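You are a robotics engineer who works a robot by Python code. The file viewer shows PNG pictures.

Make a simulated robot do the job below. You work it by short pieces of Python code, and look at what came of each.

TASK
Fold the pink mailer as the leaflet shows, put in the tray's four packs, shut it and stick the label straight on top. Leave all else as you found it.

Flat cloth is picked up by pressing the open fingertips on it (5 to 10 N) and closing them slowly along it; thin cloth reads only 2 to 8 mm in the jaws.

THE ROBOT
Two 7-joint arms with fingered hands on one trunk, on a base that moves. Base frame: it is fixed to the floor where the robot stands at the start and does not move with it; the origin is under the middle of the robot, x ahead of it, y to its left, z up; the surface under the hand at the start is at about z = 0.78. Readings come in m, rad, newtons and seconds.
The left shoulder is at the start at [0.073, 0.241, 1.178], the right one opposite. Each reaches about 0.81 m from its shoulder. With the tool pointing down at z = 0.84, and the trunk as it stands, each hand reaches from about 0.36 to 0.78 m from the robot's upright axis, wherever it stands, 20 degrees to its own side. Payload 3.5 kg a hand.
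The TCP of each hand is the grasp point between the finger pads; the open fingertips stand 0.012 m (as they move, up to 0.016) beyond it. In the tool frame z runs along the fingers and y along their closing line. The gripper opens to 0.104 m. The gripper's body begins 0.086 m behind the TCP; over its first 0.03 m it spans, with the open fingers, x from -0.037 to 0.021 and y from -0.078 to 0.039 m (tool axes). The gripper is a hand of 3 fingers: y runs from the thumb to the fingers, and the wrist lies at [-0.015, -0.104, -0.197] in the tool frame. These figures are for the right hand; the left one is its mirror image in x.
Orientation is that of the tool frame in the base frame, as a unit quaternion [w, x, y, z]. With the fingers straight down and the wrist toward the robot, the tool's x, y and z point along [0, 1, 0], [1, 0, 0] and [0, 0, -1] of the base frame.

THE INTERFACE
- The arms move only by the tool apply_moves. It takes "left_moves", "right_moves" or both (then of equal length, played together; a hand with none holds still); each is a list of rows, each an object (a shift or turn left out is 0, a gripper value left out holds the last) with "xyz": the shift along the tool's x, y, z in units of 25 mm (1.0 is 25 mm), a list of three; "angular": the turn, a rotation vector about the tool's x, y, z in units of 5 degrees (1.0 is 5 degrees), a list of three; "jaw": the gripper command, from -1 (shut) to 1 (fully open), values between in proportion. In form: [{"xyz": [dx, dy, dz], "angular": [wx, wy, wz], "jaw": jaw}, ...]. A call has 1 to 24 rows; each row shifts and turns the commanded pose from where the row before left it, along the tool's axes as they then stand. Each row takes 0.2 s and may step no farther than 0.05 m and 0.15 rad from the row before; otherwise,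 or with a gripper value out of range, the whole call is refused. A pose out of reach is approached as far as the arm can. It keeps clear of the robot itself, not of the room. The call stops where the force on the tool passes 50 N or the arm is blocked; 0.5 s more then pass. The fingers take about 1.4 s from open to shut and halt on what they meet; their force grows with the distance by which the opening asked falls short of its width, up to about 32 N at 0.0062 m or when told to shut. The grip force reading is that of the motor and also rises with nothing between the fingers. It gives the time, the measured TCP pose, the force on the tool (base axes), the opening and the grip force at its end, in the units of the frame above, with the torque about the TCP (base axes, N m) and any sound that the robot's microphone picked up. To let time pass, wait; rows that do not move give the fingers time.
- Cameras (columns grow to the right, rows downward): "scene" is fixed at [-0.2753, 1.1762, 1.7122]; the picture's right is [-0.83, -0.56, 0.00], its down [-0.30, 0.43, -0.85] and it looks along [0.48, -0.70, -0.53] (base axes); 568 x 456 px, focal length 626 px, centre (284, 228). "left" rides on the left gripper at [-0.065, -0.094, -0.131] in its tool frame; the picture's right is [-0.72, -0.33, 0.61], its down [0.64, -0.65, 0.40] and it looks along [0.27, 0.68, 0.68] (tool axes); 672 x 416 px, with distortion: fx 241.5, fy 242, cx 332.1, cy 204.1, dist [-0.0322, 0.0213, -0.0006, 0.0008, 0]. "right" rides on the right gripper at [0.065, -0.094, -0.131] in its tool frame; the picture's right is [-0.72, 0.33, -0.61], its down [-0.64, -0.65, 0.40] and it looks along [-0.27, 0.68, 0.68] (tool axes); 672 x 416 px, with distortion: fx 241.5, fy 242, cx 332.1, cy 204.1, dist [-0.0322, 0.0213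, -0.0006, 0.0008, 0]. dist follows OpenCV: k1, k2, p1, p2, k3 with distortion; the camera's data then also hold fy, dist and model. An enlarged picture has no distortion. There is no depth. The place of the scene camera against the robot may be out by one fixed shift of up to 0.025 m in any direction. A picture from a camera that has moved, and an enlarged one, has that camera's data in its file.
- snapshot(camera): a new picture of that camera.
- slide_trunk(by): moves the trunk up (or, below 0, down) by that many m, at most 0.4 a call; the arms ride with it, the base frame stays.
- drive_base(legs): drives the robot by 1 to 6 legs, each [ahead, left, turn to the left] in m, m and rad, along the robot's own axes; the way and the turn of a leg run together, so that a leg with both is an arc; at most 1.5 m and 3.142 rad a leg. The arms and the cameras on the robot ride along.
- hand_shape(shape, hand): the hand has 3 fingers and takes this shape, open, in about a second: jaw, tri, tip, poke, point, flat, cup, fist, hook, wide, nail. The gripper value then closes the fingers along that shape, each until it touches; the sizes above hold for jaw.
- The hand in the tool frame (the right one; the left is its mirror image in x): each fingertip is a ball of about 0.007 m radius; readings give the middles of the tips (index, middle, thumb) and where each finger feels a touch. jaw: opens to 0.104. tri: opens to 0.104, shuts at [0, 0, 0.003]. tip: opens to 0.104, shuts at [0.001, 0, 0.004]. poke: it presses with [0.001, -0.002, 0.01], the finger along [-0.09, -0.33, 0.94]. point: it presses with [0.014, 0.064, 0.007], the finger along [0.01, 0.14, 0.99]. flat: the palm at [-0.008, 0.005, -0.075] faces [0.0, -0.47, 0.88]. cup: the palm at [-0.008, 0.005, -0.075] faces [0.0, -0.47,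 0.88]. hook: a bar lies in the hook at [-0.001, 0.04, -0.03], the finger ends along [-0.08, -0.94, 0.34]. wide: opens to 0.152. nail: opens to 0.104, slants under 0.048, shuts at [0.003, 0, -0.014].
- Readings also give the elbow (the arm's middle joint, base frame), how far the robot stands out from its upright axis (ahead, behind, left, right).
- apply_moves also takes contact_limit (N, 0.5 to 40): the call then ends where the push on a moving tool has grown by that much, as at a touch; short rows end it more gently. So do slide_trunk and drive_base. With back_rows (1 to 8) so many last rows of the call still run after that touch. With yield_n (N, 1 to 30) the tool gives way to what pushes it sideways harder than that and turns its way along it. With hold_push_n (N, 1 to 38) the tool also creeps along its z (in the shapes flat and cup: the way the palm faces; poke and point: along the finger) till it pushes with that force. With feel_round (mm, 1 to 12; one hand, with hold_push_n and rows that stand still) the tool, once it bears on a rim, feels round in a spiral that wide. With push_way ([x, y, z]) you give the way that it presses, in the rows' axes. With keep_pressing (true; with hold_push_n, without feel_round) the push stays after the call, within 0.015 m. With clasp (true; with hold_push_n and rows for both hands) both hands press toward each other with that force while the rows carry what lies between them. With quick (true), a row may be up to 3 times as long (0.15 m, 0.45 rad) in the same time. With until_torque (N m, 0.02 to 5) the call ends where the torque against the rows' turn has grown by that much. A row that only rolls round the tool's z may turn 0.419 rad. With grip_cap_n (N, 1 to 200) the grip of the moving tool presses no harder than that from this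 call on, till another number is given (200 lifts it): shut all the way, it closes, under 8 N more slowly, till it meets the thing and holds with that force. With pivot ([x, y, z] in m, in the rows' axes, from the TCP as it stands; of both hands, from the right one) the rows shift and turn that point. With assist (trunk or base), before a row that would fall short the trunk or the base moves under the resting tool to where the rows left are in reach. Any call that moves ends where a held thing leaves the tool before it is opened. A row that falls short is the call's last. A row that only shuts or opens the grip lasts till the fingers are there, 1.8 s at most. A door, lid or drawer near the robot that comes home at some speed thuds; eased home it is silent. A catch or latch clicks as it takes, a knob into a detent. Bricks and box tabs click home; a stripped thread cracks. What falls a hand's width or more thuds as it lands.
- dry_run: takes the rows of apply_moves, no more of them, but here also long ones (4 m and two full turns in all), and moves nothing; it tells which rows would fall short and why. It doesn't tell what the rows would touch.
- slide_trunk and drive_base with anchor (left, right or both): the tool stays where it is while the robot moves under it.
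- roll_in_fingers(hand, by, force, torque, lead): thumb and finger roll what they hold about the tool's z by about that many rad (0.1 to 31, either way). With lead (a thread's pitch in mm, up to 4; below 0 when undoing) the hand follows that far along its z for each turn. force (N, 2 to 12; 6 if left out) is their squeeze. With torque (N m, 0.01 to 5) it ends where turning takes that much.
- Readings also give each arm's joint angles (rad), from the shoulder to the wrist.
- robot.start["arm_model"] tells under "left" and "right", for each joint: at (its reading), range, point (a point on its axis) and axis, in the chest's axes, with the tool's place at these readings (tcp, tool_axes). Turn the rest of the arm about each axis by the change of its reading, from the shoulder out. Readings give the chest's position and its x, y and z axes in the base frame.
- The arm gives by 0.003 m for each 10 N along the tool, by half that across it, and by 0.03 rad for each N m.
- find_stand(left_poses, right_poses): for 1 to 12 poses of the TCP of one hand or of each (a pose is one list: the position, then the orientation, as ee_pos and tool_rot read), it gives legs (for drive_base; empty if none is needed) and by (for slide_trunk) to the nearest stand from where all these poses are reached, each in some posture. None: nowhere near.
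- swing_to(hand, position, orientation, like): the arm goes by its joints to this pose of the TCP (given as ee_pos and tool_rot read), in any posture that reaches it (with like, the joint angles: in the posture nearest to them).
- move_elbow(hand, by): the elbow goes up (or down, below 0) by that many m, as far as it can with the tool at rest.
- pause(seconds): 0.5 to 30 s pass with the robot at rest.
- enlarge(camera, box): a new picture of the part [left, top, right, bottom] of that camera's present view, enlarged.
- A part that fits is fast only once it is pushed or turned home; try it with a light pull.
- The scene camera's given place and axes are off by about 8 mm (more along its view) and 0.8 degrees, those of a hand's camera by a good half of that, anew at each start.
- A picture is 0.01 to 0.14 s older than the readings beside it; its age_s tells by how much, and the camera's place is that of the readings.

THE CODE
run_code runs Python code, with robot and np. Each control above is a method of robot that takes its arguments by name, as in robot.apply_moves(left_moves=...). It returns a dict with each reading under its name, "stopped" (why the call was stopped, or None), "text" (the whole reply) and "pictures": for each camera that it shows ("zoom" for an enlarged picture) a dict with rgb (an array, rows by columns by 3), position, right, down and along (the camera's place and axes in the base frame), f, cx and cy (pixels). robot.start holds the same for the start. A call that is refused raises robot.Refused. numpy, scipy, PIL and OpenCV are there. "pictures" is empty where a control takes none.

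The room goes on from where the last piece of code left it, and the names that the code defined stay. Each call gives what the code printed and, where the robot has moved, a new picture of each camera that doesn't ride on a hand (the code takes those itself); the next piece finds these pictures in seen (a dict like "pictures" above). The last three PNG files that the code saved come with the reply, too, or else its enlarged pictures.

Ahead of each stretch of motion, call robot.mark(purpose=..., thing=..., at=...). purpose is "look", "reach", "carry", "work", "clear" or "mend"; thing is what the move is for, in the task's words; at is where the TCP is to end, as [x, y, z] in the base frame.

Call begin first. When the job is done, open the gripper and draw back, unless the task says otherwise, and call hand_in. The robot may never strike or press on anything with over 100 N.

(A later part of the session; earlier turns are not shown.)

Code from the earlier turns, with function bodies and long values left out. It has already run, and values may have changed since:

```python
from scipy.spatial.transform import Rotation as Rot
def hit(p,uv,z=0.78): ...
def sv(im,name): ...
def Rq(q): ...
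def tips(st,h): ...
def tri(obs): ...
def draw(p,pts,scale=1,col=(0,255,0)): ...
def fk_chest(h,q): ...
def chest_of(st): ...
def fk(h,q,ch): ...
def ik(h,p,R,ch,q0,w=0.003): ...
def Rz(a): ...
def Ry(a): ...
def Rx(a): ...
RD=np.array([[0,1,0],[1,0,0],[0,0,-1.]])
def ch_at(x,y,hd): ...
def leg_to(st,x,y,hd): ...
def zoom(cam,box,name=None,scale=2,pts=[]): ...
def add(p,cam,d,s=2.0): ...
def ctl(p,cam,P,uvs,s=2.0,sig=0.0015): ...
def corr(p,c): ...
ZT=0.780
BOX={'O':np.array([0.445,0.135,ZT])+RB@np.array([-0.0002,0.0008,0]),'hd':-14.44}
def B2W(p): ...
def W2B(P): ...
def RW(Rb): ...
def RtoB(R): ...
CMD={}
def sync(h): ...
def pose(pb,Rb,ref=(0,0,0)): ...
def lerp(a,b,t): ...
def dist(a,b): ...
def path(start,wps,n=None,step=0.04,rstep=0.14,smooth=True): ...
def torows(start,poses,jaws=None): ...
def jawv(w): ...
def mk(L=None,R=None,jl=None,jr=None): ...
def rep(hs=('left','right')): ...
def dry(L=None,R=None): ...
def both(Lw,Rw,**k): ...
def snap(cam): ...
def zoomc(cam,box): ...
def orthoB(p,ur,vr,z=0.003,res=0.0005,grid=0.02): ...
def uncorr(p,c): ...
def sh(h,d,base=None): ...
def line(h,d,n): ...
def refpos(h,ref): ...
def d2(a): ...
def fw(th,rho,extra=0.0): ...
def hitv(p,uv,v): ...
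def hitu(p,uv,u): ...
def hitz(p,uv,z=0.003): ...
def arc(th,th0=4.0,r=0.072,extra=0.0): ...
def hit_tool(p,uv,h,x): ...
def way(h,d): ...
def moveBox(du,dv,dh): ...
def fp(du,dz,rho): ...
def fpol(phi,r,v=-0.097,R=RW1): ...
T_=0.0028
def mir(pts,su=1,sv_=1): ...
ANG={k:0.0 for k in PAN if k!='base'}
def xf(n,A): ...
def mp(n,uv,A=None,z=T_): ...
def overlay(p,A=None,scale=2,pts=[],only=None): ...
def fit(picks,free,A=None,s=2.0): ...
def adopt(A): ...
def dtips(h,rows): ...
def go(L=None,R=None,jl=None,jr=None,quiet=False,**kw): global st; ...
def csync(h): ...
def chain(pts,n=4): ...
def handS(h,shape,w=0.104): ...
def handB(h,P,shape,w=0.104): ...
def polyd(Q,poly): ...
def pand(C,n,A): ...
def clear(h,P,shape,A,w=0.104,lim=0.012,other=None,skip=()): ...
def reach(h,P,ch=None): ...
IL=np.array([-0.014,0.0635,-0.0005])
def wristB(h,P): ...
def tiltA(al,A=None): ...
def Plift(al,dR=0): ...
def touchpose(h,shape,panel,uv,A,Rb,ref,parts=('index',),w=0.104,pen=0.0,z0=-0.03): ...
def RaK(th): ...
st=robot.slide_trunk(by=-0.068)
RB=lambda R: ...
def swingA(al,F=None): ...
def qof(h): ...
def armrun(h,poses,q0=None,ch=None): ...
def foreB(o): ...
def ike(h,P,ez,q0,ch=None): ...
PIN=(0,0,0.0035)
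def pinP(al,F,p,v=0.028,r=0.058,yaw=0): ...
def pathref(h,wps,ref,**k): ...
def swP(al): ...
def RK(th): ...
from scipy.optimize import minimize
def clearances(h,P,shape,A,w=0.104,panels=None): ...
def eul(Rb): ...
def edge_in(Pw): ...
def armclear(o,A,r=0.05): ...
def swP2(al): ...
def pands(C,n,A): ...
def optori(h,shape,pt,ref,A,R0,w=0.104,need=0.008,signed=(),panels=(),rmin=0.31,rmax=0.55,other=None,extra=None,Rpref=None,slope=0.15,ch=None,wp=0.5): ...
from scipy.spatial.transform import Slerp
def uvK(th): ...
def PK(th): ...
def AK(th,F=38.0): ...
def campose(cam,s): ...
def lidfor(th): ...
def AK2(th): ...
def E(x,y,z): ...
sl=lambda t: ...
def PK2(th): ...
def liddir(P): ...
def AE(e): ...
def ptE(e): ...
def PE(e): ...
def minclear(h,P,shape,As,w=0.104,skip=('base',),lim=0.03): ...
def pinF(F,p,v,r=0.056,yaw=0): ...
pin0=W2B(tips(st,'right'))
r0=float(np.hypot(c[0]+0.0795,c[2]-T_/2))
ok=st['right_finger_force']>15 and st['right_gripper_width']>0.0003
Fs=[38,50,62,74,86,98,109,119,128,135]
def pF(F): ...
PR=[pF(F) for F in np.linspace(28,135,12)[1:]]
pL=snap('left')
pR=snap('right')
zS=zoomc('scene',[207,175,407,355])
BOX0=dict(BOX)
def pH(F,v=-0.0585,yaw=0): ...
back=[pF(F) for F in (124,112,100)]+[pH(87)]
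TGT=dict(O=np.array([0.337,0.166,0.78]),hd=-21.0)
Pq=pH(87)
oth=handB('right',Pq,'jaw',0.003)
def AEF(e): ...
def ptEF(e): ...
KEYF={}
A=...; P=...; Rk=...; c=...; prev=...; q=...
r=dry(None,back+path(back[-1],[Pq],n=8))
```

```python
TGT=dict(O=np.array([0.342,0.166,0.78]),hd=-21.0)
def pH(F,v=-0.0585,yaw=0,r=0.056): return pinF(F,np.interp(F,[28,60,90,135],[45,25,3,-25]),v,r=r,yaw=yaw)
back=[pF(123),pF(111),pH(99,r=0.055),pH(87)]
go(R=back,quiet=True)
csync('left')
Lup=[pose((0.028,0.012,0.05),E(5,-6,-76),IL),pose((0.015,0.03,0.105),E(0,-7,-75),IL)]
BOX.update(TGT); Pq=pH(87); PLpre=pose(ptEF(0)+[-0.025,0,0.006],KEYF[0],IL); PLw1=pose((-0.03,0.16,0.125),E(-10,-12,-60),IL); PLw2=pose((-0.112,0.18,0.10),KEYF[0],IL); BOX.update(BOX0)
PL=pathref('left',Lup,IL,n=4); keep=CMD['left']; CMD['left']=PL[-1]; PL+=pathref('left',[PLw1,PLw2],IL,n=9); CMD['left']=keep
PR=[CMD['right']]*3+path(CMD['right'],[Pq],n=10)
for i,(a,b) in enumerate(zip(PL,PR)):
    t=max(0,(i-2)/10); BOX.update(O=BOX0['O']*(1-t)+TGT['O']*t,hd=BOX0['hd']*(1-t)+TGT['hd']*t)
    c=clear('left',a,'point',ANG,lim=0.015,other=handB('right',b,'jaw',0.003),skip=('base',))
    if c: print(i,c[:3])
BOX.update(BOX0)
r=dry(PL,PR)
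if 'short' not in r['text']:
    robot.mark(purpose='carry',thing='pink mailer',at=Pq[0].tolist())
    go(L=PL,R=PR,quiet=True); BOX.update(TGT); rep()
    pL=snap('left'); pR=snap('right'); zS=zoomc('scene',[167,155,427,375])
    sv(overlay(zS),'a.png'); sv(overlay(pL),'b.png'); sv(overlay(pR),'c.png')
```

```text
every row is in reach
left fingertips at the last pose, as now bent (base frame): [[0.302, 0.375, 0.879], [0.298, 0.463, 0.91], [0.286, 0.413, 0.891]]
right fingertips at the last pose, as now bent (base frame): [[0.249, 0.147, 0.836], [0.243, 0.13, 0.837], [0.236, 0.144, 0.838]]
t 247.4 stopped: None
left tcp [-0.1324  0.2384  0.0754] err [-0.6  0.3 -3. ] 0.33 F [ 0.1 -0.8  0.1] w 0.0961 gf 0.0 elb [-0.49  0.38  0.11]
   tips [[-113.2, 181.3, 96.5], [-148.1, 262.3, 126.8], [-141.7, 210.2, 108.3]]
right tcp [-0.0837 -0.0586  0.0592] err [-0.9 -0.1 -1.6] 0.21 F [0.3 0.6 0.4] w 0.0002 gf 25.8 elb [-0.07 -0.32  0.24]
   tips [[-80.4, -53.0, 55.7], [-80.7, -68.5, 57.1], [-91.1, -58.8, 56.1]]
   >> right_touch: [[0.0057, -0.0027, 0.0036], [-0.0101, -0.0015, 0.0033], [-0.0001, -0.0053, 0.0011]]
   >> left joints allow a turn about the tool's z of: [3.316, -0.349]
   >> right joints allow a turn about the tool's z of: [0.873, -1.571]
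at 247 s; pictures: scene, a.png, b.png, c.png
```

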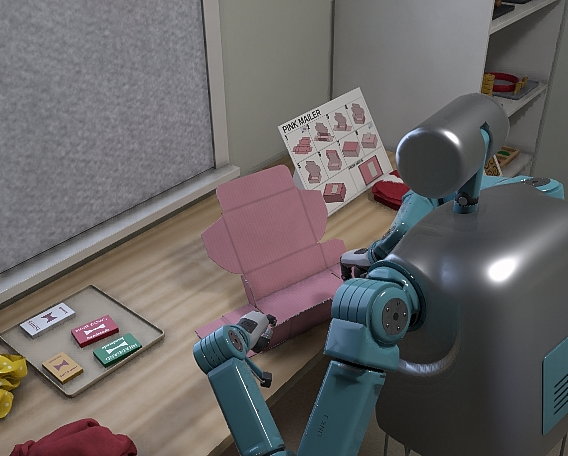

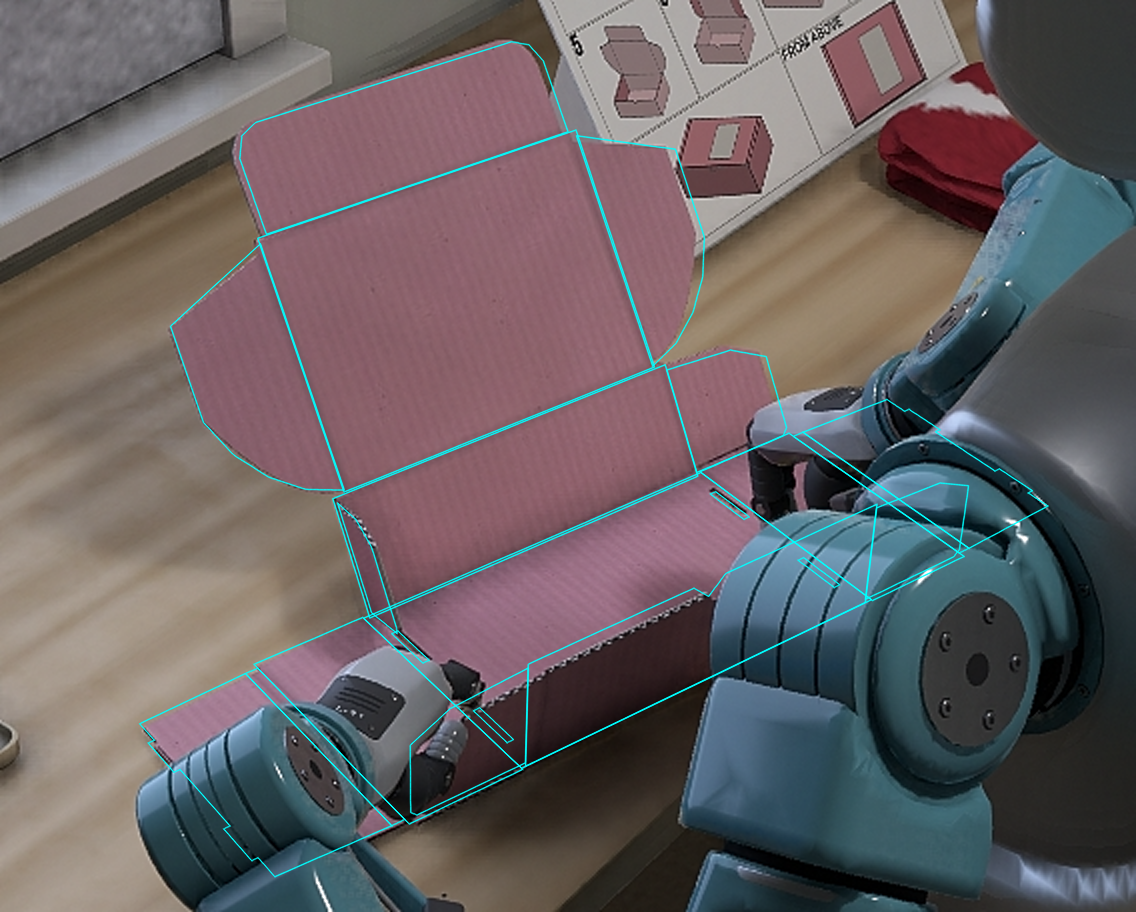

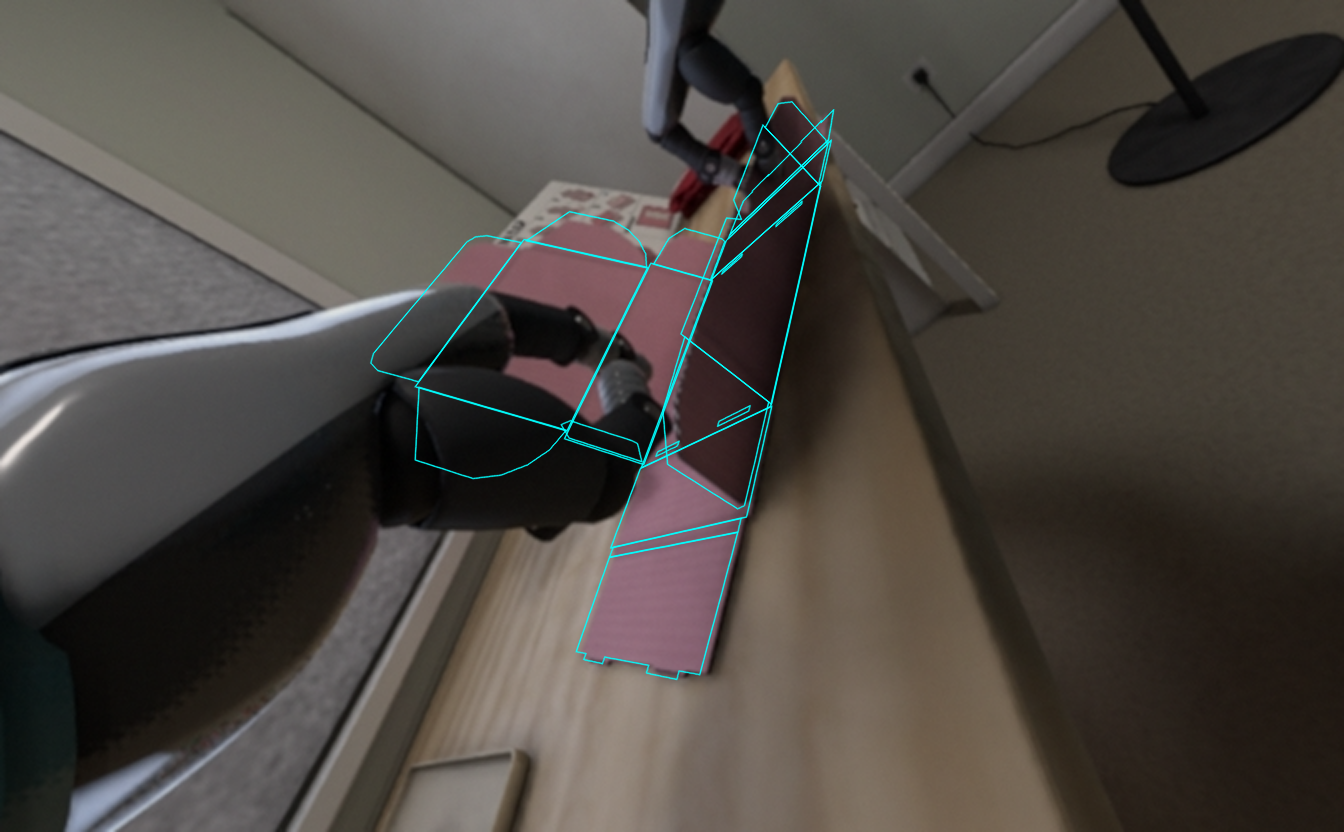

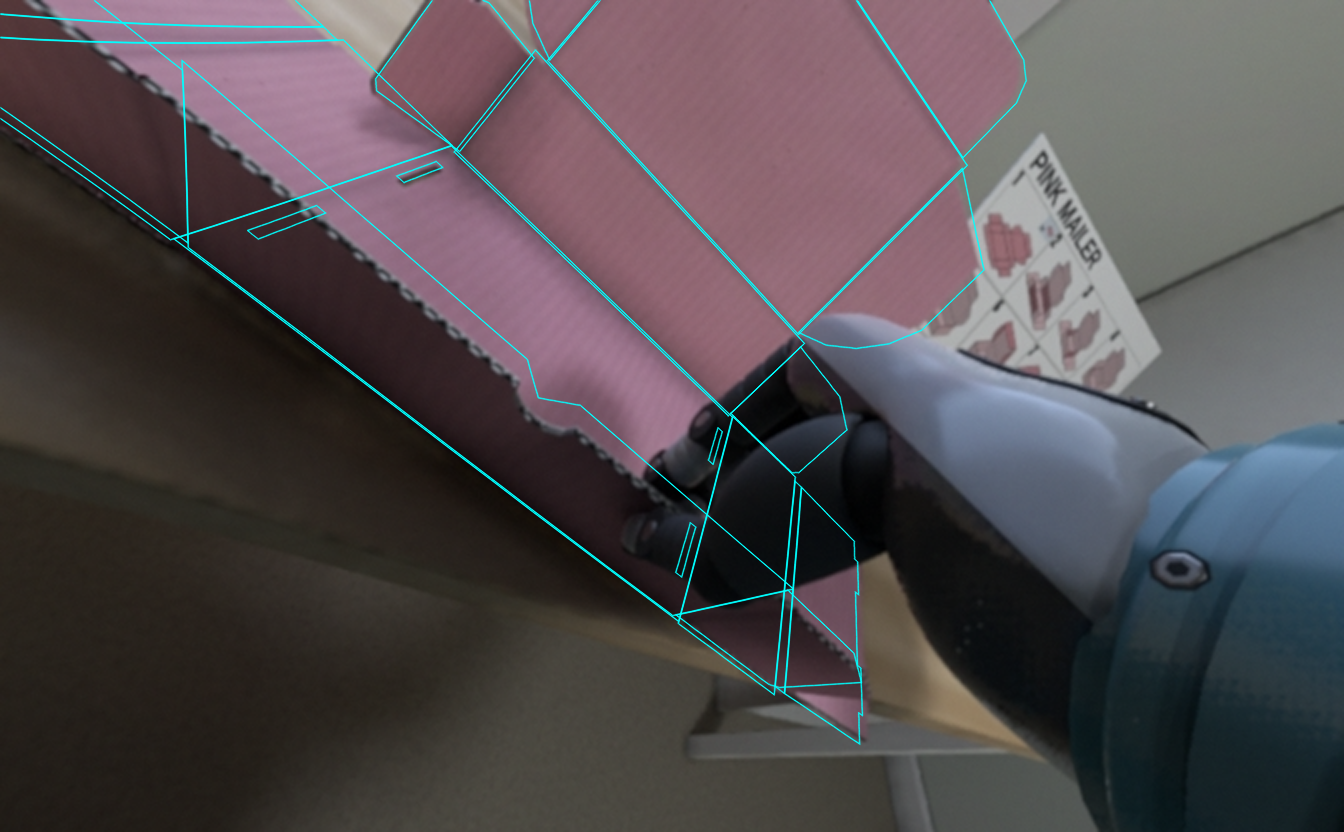

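```python
X,res=tri([(pL,np.array((995,298))/2),(pR,np.array((690,750))/2)]); print('white corner',X,res)
print('edge pts',[np.round(hit(pR,np.array(p)/2,ZT),3) for p in[(0,437),(340,545),(700,655),(1020,752)]],[np.round(hit(pL,np.array(p)/2,ZT),3) for p in[(1062,830),(960,530),(865,262),(790,60)]])
print([round(1000*float(edge_in(hit(pR,np.array(p)/2,ZT)))) for p in[(0,437),(340,545),(700,655),(1020,752)]],[round(1000*float(edge_in(hit(pL,np.array(p)/2,ZT)))) for p in[(1062,830),(960,530),(865,262),(790,60)]])
robot.mark(purpose='work',thing='pink mailer front wall',at=CMD['right'][0].tolist())
P=sh('right',(0.003,0,-0.002))
go(R=[P]*4,hold_push_n=16,push_way=way('right',(0,0,-1)),keep_pressing=True)
pL=snap('left'); pR=snap('right'); zS=zoomc('scene',[167,155,427,375])
ANG['F']=84.
sv(overlay(pL),'b.png'); sv(overlay(pR),'c.png')
```

```text
white corner [ 0.1891 -0.6566  0.0071] [0.002266139732125576, 0.002266139732125548]
edge pts [array([0.235, 0.306, 0.78 ]), array([0.225, 0.227, 0.78 ]), array([0.21 , 0.062, 0.78 ]), array([ 0.175, -0.325,  0.78 ])] [array([0.252, 0.511, 0.78 ]), array([0.244, 0.438, 0.78 ]), array([0.227, 0.248, 0.78 ]), array([ 0.154, -0.625,  0.78 ])]
[-5, -8, -10, -15] [-4, -6, -8, -13]
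t 248.4 stopped: None
right tcp [-0.0806 -0.0586  0.0592] err [-0.8 -0.1  0.4] 0.39 F [-2.7 -2.1 17. ] w 0.0002 gf 26.0 elb [-0.07 -0.32  0.24]
   tips [[-77.3, -52.9, 55.7], [-77.5, -68.4, 57.0], [-89.7, -59.1, 56.1]]
   >> left_mean force: [-0.2, -0.19, -0.17]
   >> right_mean force: [-3.81, -1.1, 18.34]
   >> right_still pressing with: 16
   >> right_touch: [[0.0053, -0.0017, 0.0037], [-0.0094, -0.002, 0.0026], [-0.0004, -0.0047, 0.0012]]
   >> right joints allow a turn about the tool's z of: [0.873, -1.571]
at 248 s; pictures: scene, b.png, c.png
```

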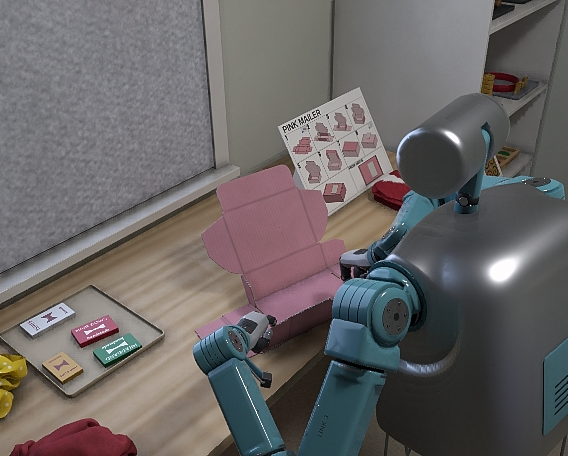

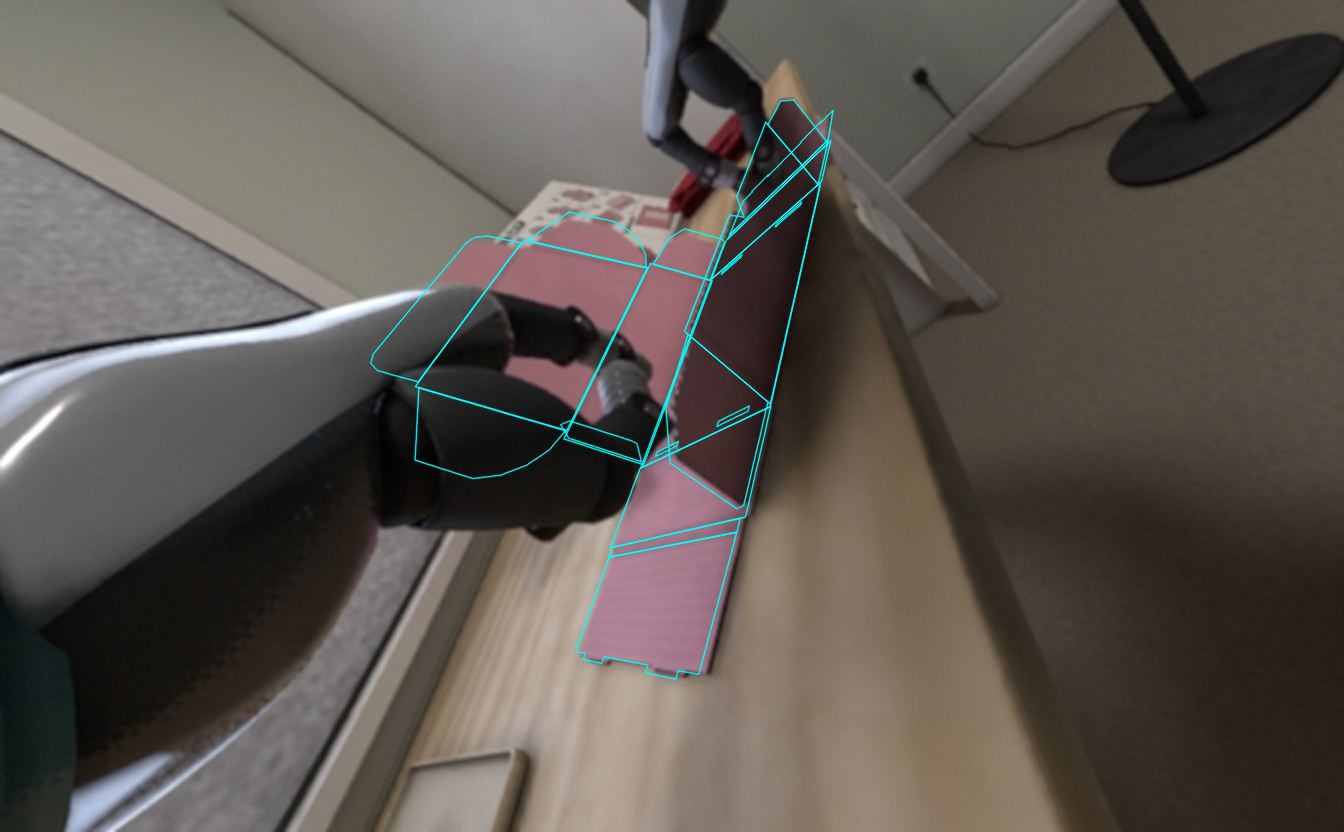

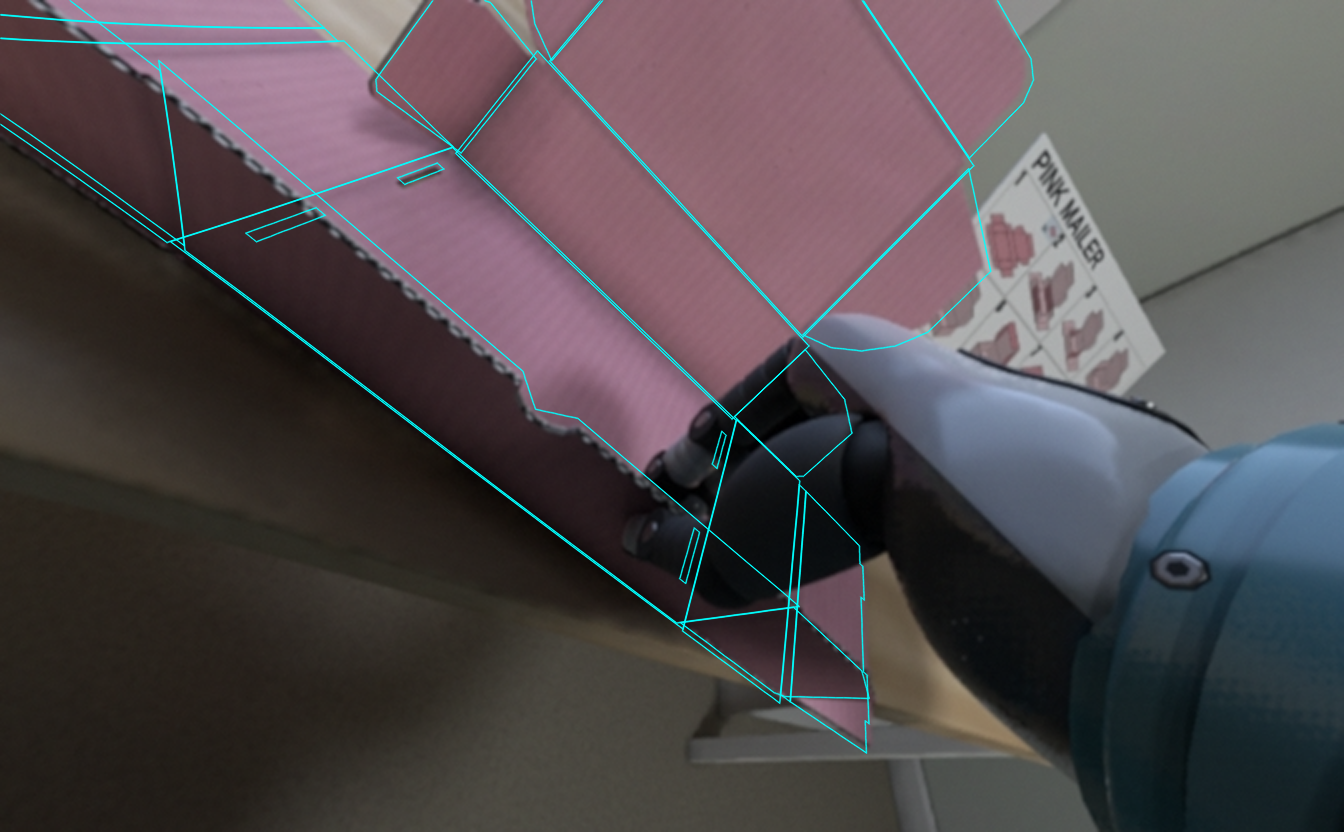

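```python
def edge_in(Pw):
    n=np.array([np.cos(np.radians(-4.95)),np.sin(np.radians(-4.95))]); return (np.asarray(Pw)[...,:2]-np.array([0.2115,0.062]))@n
moveBox(-0.001,0,0.6)
ks=sorted(KEYF); SLF=Slerp(ks,Rot.from_matrix(np.array([KEYF[k] for k in ks])))
def PEF(e): return pose(ptEF(e),SLF(np.clip(e,0,150)).as_matrix(),IL)
P=[pose((-0.116,0.178,0.066),KEYF[0],IL),pose((-0.108,0.177,0.042),KEYF[0],IL)]+[PEF(e) for e in (0,18,36,54,72,90,107,123,138,152)]
print([clear('left',p,'point',ANG,lim=0.012)[:1] for p in P[:2]])
robot.mark(purpose='work',thing='pink mailer front left ear',at=P[-1][0].tolist())
go(L=P); rep(('right',))
A=AEF(152)
pL=snap('left'); pR=snap('right'); zS=zoomc('scene',[187,205,387,375])
sv(overlay(zS,A),'a.png'); sv(overlay(pL,A),'b.png'); sv(overlay(pR,A),'c.png')
```

```text
[[], []]
t 251.2 stopped: None
left tcp [-0.0335  0.1349  0.0232] err [-0.8 -0.3 -1.1] 0.56 F [ 0.2  0.1 -0.6] w 0.0961 gf 0.0 elb [-0.25  0.34  0.12]
   tips [[-49.3, 74.6, 39.0], [-15.8, 153.3, 76.2], [-49.7, 113.0, 58.1]]
   >> left_touch: [[-0.0179, 0.0691, 0.0046], -, -]
   >> right_still pressing with: 16
   >> right_touch: [[0.0065, -0.0021, 0.0042], [-0.0097, -0.0019, 0.003], [-0.0003, -0.0059, 0.0016]]
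   >> left joints allow a turn about the tool's z of: [2.269, -2.094]
t 251.2 stopped: None
right tcp [-0.0803 -0.0578  0.0591] err [ 0.4 -0.5  8.2] 0.3 F [-2.8 -1.7 15.6] w 0.0002 gf 26.1 elb [-0.08 -0.32  0.24]
   tips [[-79.1, -51.7, 55.2], [-77.3, -67.7, 57.0], [-89.4, -58.2, 56.0]]
   >> left_touch: [[-0.0179, 0.0691, 0.0046], -, -]
   >> right_still pressing with: 16
   >> right_touch: [[0.0065, -0.0021, 0.0042], [-0.0097, -0.0019, 0.003], [-0.0003, -0.0059, 0.0016]]
   >> left joints allow a turn about the tool's z of: [2.269, -2.094]
at 251 s; pictures: scene, a.png, b.png, c.png
```

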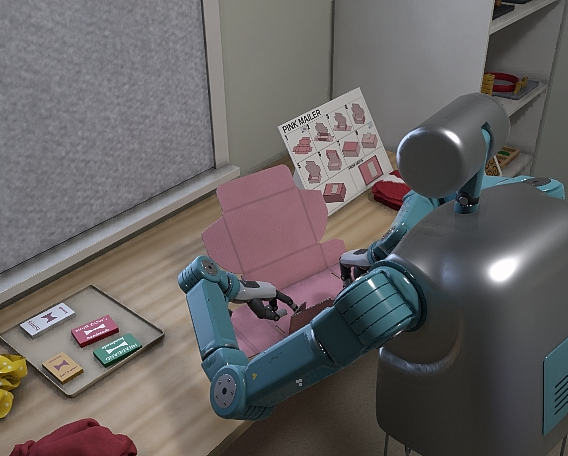

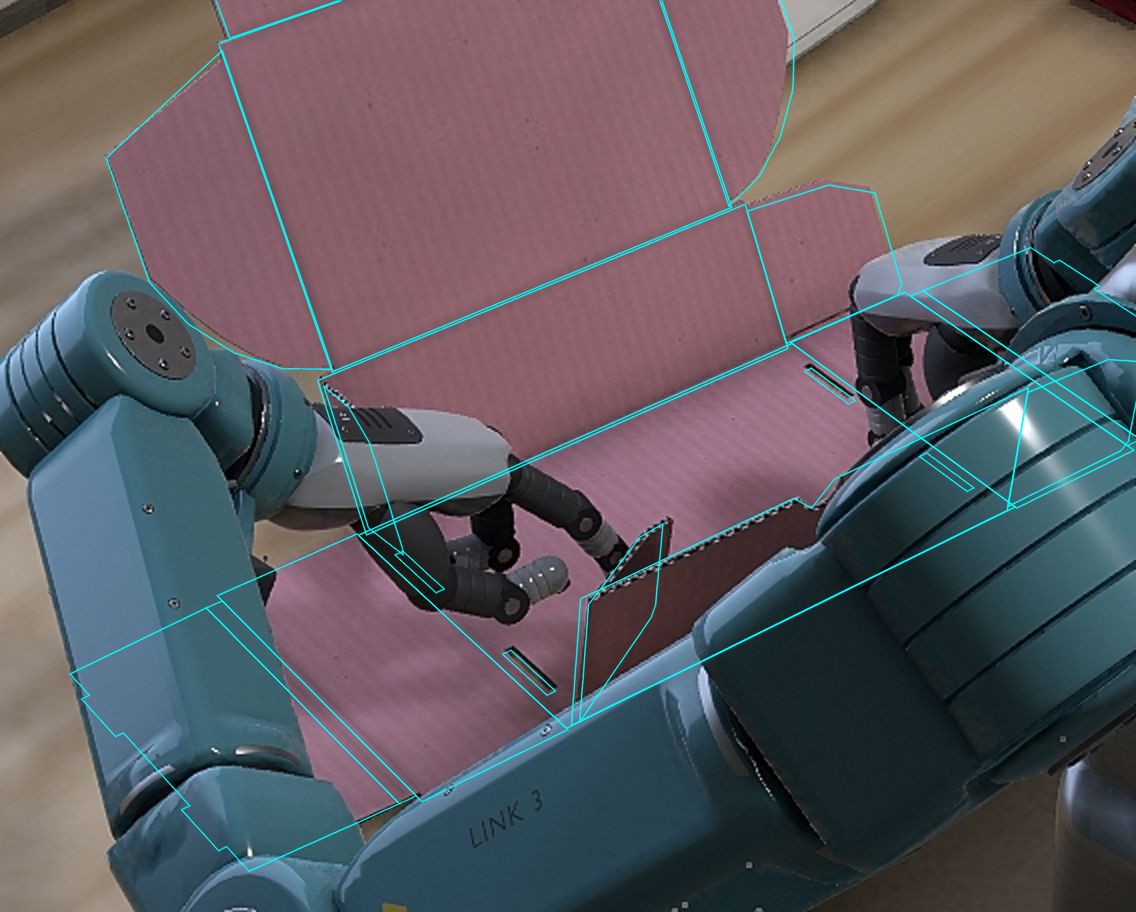

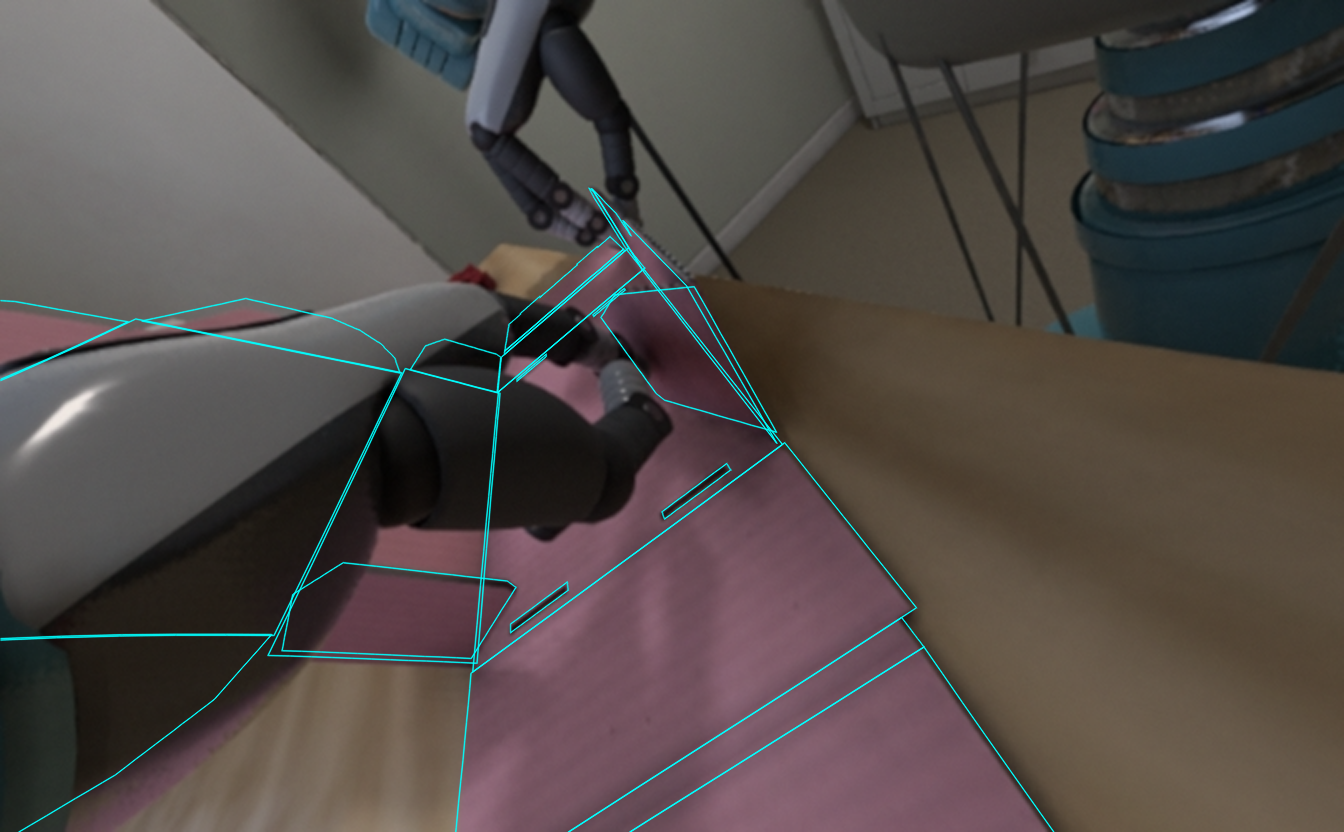

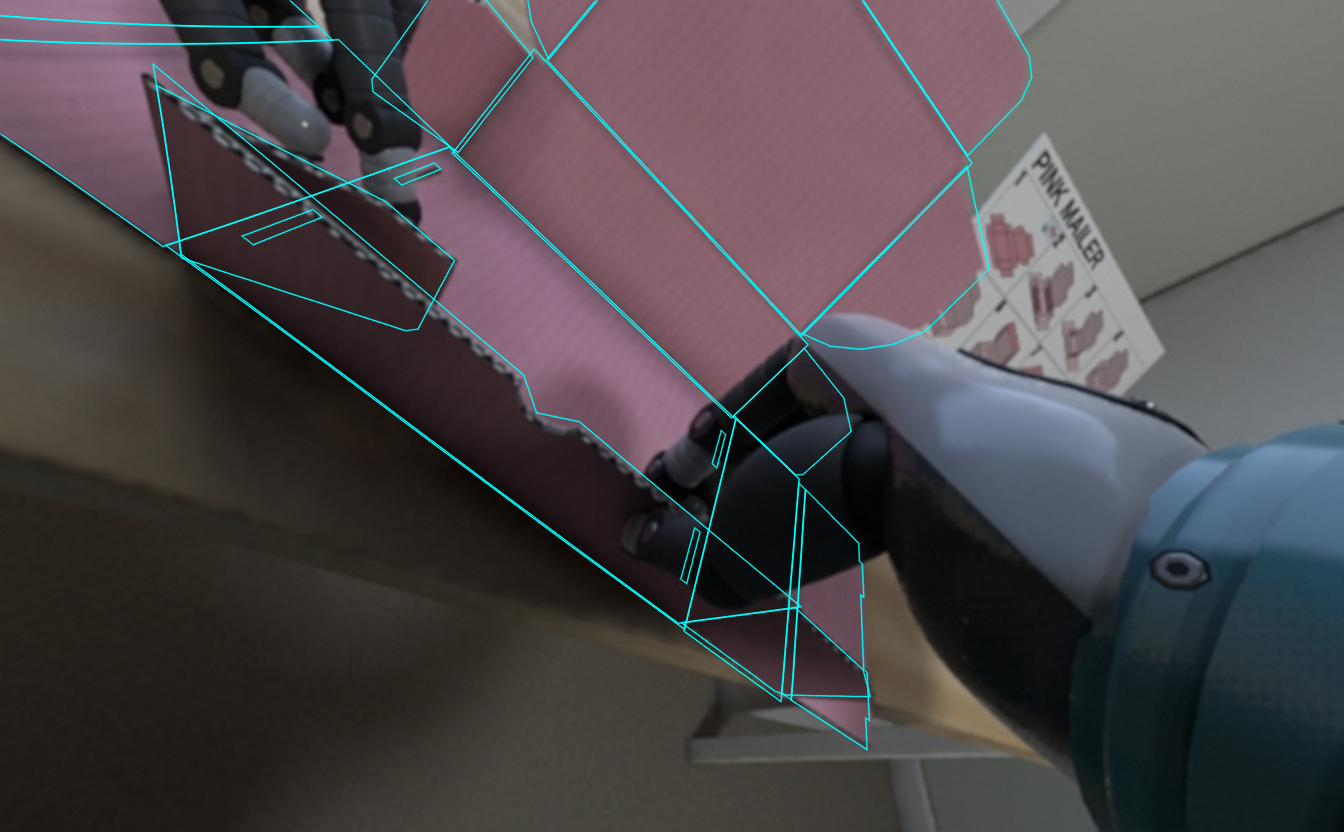

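```python
ANG.update(eFL=80.0,F=86.0,K=61.0)
BK=(-0.001,0.002,0.003)   # middle of the shut fingertips
def pinL(F,p,v=0.035,r=0.055,yaw=0): return pose(mp('F',(-0.0795-r,v),dict(ANG,F=F),z=T_/2),Rz(yaw)@Ry(-p)@RD,PIN)
PLh=pinL(86,4); othL=handB('left',PLh,'jaw',0.003); print(reach('left',PLh))
def optpush(h,shape,w,panel,uv,A,R0,ref,panels,other=None,Rpref=None,wp=1.0,rmin=0.29,rmax=0.55,need=0.012,tipr=0.022):
    """orientation for pushing a panel's outer face; the hand is set off along the normal till its tips touch"""
    S,N=handS(h,shape,w); dref=np.linalg.norm(S[:,:3]-np.asarray(ref),axis=1); tp=dref<tipr
    nd=np.minimum(need,np.maximum(dref-tipr,0)*0.15); big=np.isin(N,['wrist','cam','palm','palm2']); nd=np.where(big,np.maximum(nd,0.015),nd)
    Rn,tn=xf(panel,A); nrm=Rn[:,2]; c0=mp(panel,uv,A,z=0); ch_=chest_of(st)
    def place(Rb):
        X=(S[tp,:3]-np.asarray(ref))@Rb.T; off=(X@nrm+S[tp,3]).max(); return pose(c0-nrm*off,Rb,ref)
    def cost(x):
        Rb=Rot.from_rotvec(x).as_matrix()@R0; P=place(Rb); C,r,_=handB(h,P,shape,w)
        c=x@x+3e4*np.max(np.maximum(nd-(pands(C,panel,A)-r),0))**2
        D=np.min([pand(C,n,A) for n in panels],0)-r; c+=3e4*np.max(np.maximum(need-D,0))**2
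        e=np.minimum(edge_in(B2W(C)),0); tb=np.where(e<0,np.hypot(e,np.maximum(C[:,2],0)),C[:,2])-r
        c+=3e4*np.max(np.maximum(np.where(big,0.022,0.005)-tb,0))**2
        wv=P[0]+P[1]@np.array([-0.015*(1 if h=='right' else -1),-0.104,-0.197]); rr=np.linalg.norm(wv-ch_[0]-ch_[1]@np.array([0.02,0.2405*(1 if h=='left' else -1),0]))
        c+=1000*max(rmin-rr,0)**2+3000*max(rr-rmax,0)**2
        if other is not None:
            DD=(np.linalg.norm(C[:,None]-other[0][None],axis=-1)-r[:,None]-other[1][None]).min(); c+=3e4*max(0.02-DD,0)**2
        if Rpref is not None: c+=wp*np.sum(Rot.from_matrix(Rb@Rpref.T).as_rotvec()**2)
        return c
    s=minimize(cost,np.zeros(3),method='Nelder-Mead',options=dict(initial_simplex=np.vstack([np.zeros(3),np.eye(3)*0.25]),xatol=0.01,fatol=1e-3,maxfev=250))
    Rb=Rot.from_rotvec(s.x).as_matrix()@R0; return place(Rb),Rb,s.fun
def show(h,tag,P,Rb,c,A,shape,w,ref,other=None,lim=0.014):
    global q,prev
    o=armrun(h,path(prev or CMD[h],[P],n=3),q)[-1]; q=o['q']; prev=P
    print(tag,eul(Rb),round(c,2),np.round(W2B(P[0]+P[1]@np.asarray(ref)),3),wristB(h,P),reach(h,P),'m %.2f j%d'%(o['m'],o['j']),clear(h,P,shape,A,w=w,lim=lim,other=other)[:4],armclear(o,A))
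prev=None; q=qof('right'); Rk=E(25,-15,70); KF={}
for e in(0,30,60,90,120,150):
    A=dict(ANG,eFR=e)
    P,Rk,c=optpush('right','jaw',0.0,'eFR',(-0.0795-0.036,-0.174),A,Rk,BK,['F','K','eKR','oR','iR','dR','lid'],other=othL,Rpref=E(np.interp(e,[0,90,150],[25,42,28]),np.interp(e,[0,90,150],[-15,0,15]),np.interp(e,[0,150],[70,80])))
    KF[e]=(P,Rk); show('right',e,P,Rk,c,A,'jaw',0.0,BK,othL)
KB={}; Rk=E(28,20,80)
def AB(e): return dict(ANG,eFR=80.,eKR=e,K=float(np.interp(e,[0,10,30,60,90,160],[61,75,86,84,78,70])))
for e in(0,30,60,90,120,145,162):
    A=AB(e)
    P,Rk,c=optpush('right','jaw',0.0,'eKR',(0.0795+0.028,-0.174),A,Rk,BK,['F','K','eFR','oR','iR','dR','lid'],other=othL,Rpref=E(np.interp(e,[0,90,160],[28,42,25]),np.interp(e,[0,90,160],[22,0,-20]),np.interp(e,[0,160],[80,65])))
    KB[e]=(P,Rk); show('right',e,P,Rk,c,A,'jaw',0.0,BK,othL)
```

```text
0.268
0 [ 35. -24.  82.] 0.17 [-0.101 -0.174  0.036] [-0.184 -0.367  0.122] 0.289 m 0.00 j2 [(0, 'middle', 'eFR'), (12, 'thumb', 'eFR')] (0.138, 'iR')
30 [ 40. -23.  84.] 0.14 [-0.071 -0.176  0.038] [-0.148 -0.376  0.112] 0.322 m 0.00 j2 [(0, 'middle', 'eFR'), (11, 'index', 'eFR')] (0.116, 'table')
60 [ 46. -17.  82.] 0.14 [-0.043 -0.16   0.04 ] [-0.104 -0.372  0.094] 0.364 m 0.00 j6 [(0, 'middle', 'eFR'), (4, 'index', 'eFR'), (12, 'thumb', 'eFR')] (0.074, 'table')
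90 [45. -9. 79.] 0.05 [-0.028 -0.134  0.041] [-0.065 -0.349  0.104] 0.381 m 0.00 j2 [(0, 'index', 'eFR'), (4, 'middle', 'eFR'), (11, 'thumb', 'eFR')] (0.07, 'table')
120 [41. -0. 77.] 0.06 [-0.027 -0.107  0.041] [-0.037 -0.318  0.122] 0.389 m 0.00 j6 [(0, 'index', 'eFR'), (11, 'middle', 'eFR'), (11, 'thumb', 'eFR')] (0.079, 'iR')
150 [35.  8. 78.] 0.06 [-0.041 -0.081  0.04 ] [-0.022 -0.282  0.144] 0.388 m 0.00 j2 [(0, 'index', 'eFR'), (8, 'thumb', 'eFR')] (0.101, 'iR')
0 [33. 22. 60.] 0.3 [ 0.107 -0.174  0.018] [ 0.144 -0.366  0.132] 0.551 m 0.83 j3 [(-1, 'thumb', 'eKR'), (1, 'index', 'eKR'), (6, 'middle', 'table'), (8, 'thumb', 'table')] (0.082, 'table')
30 [33. 18. 69.] 0.05 [ 0.068 -0.175  0.03 ] [ 0.107 -0.369  0.141] 0.514 m 0.95 j5 [(0, 'index', 'eKR'), (7, 'thumb', 'eKR'), (13, 'index', 'dR')] (0.091, 'table')
60 [37. 13. 70.] 0.04 [ 0.044 -0.161  0.033] [ 0.067 -0.365  0.129] 0.483 m 1.08 j2 [(0, 'index', 'eKR'), (10, 'middle', 'eKR'), (12, 'thumb', 'eKR'), (14, 'middle', 'dR')] (0.079, 'table')
90 [42.  6. 70.] 0.05 [ 0.033 -0.135  0.04 ] [ 0.032 -0.347  0.119] 0.453 m 0.95 j3 [(0, 'index', 'eKR'), (2, 'middle', 'eKR'), (12, 'thumb', 'eKR')] (0.069, 'table')
120 [45. -5. 71.] 0.08 [ 0.035 -0.106  0.043] [-0.005 -0.319  0.108] 0.423 m 0.80 j3 [(0, 'middle', 'eKR'), (4, 'index', 'eKR'), (12, 'thumb', 'eKR')] (0.058, 'table')
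145 [ 37. -11.  69.] 0.06 [ 0.046 -0.085  0.042] [-0.015 -0.285  0.131] 0.401 m 0.69 j3 [(0, 'middle', 'eKR'), (9, 'index', 'eKR'), (13, 'thumb', 'eKR')] (0.079, 'iR')
162 [ 32. -15.  67.] 0.03 [ 0.058 -0.074  0.039] [-0.022 -0.259  0.143] 0.39 m 0.64 j3 [(0, 'middle', 'eKR'), (11, 'index', 'eKR'), (13, 'thumb', 'eKR')] (0.09, 'iR')
at 251 s; pictures: none, as the robot has not moved
```

```python
csync('right'); print(np.round(qof('right'),2))
Lw1=[pose((-0.034,0.088,0.065),E(-14,2,-86),IL),pose((-0.03,0.095,0.10),E(-12,-2,-76),IL),pose((-0.035,0.09,0.118),E(-9,-5,-62),IL)]
PL1=pathref('left',Lw1,IL,step=0.025,rstep=0.135)
A70=dict(ANG,F=70.0)
Run=(np.array(st['right_ee_pos'])+[0,0,0.001],CMD['right'][1])
Rpre=KF[0][1]
Rw=[pose((-0.09,-0.062,0.098),E(4,-8,8),BK),pose((-0.125,-0.13,0.10),E(20,-18,50),BK),pose((-0.135,-0.178,0.06),Rpre,BK),pose((-0.128,-0.176,0.04),Rpre,BK)]
keep=CMD['right']; CMD['right']=Run; PR2=pathref('right',Rw,BK,step=0.022,rstep=0.14); CMD['right']=keep
n=len(PR2); print(n)
PLa=pose((-0.097,0.035,0.115),Rz(0)@Ry(-14)@RD,(0,0,0))
keep=CMD['left']; CMD['left']=PL1[-1]; PL2=[PL1[-1]]*3+path(PL1[-1],[PLa],n=n-3); CMD['left']=keep
for i,(a,b) in enumerate(zip(PL2,PR2)):
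    w=0.06 if i<5 else max(0,0.06-0.015*(i-4))
    print(i,clear('right',b,'jaw',A70,w=w,lim=0.01)[:2],reach('right',b),'|',clear('left',a,'point',A70,lim=0.012,other=handB('right',b,'jaw',w))[:2],reach('left',a))
print(clear('left',PLa,'jaw',A70,lim=0.02), max(np.degrees(dist(a,b)[1]) for a,b in zip(PL2,PL2[1:])))
r=dry(PL1+PL2[3:],[Run]*(len(PL1)-3)+PR2)
```

```text
[ 1.46  0.32 -1.69  2.36  0.53 -1.99  1.98]
13
0 [(10, 'thumb', 'F')] 0.255 | [] 0.317
1 [] 0.234 | [] 0.317
2 [] 0.208 | [] 0.317
3 [] 0.185 | [] 0.295
4 [] 0.168 | [] 0.274
5 [] 0.157 | [] 0.254
6 [] 0.154 | [] 0.237
7 [] 0.16 | [] 0.223
8 [] 0.178 | [] 0.214
9 [] 0.201 | [] 0.209
10 [] 0.227 | [] 0.21
11 [] 0.253 | [] 0.215
12 [(9, 'middle', 'eFR')] 0.271 | [] 0.226
[] 6.168939017176537
left hand would fall short: row 10, 11, 12, 13, 14, 15 (row 10: joint 4 at its end (1 is at the shoulder); short by 0.011 m and 0.087 rad; the last pose is in reach with the trunk moved by 0.1 m; with assist the robot looks for a place from which the rows are in reach)
right hand would fall short: row 5, 6, 7, 8, 9, 10, 11, 12, 13, 14 (row 5: joint 4 at its end (1 is at the shoulder); short by 0.015 m and 0.122 rad; another posture of the arm reaches the last pose; with assist the robot looks for a place from which the rows are in reach)
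left fingertips at the last pose, as now bent (base frame): [[0.315, 0.199, 0.91], [0.246, 0.249, 0.949], [0.277, 0.208, 0.928]]
right fingertips at the last pose, as now bent (base frame): [[0.155, 0.05, 0.817], [0.166, 0.041, 0.823], [0.154, 0.038, 0.814]]
at 251 s; pictures: scene
```

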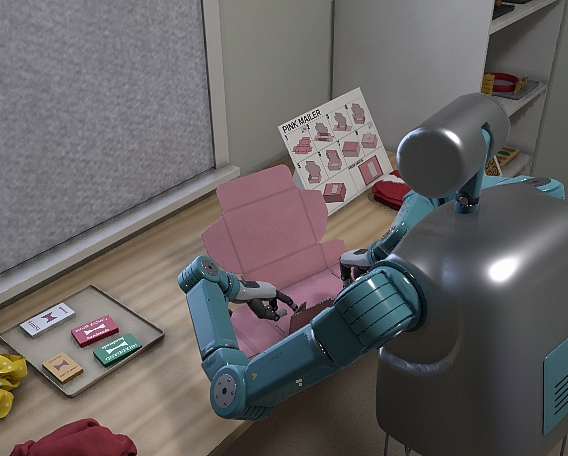

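```python
Rw=[pose((-0.08,-0.062,0.095),E(6,6,6),BK),pose((-0.062,-0.12,0.10),E(26,2,50),BK),pose((-0.115,-0.182,0.09),E(40,-10,82),BK),pose((-0.128,-0.178,0.042),E(37,-22,82),BK)]
keep=CMD['right']; CMD['right']=Run; PR2=pathref('right',Rw,BK,step=0.024,rstep=0.145); CMD['right']=keep
n=len(PR2); print(n)
PLa=pose((-0.088,0.035,0.108),Rz(0)@Ry(0)@RD,(0,0,0))
PL2=[PL1[-1]]*3+path(PL1[-1],[pose((-0.045,0.10,0.108),E(-4,2,-25),(0,0,0)),PLa],n=n-3)
for i,(a,b) in enumerate(zip(PL2,PR2)):
    w=0.06 if i<5 else max(0,0.06-0.015*(i-4))
    print(i,clear('right',b,'jaw',A70,w=w,lim=0.01)[:2],reach('right',b),'|',clear('left',a,'point',A70,lim=0.012,other=handB('right',b,'jaw',w))[:2],reach('left',a))
print(clear('left',PLa,'jaw',A70,lim=0.02), max(np.degrees(dist(a,b)[1]) for a,b in zip(PL2,PL2[1:])))
r=dry(PL1+PL2[3:],[Run]*(len(PL1)-3)+PR2)
```

```text
15
0 [(8, 'thumb', 'F')] 0.266 | [] 0.317
1 [] 0.261 | [] 0.317
2 [] 0.244 | [] 0.317
3 [] 0.234 | [] 0.308
4 [] 0.23 | [] 0.301
5 [] 0.234 | [] 0.294
6 [] 0.245 | [] 0.289
7 [] 0.262 | [] 0.286
8 [] 0.262 | [] 0.284
9 [] 0.263 | [] 0.284
10 [] 0.268 | [] 0.274
11 [] 0.278 | [] 0.265
12 [] 0.286 | [] 0.26
13 [(4, 'middle', 'eFR')] 0.279 | [] 0.26
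14 [(9, 'middle', 'eFR')] 0.278 | [] 0.263
[] 5.273637014307328
right hand would fall short: row 7, 8, 11, 12, 13, 14, 15, 16, 17 (row 7: joint 4 at its end (1 is at the shoulder); short by 0.011 m and 0.14 rad; another posture of the arm reaches the last pose; with assist the robot looks for a place from which the rows are in reach)
left fingertips at the last pose, as now bent (base frame): [[0.325, 0.196, 0.888], [0.267, 0.242, 0.946], [0.292, 0.203, 0.915]]
right fingertips at the last pose, as now bent (base frame): [[0.154, 0.048, 0.819], [0.166, 0.039, 0.824], [0.153, 0.037, 0.815]]
at 251 s; pictures: scene
```

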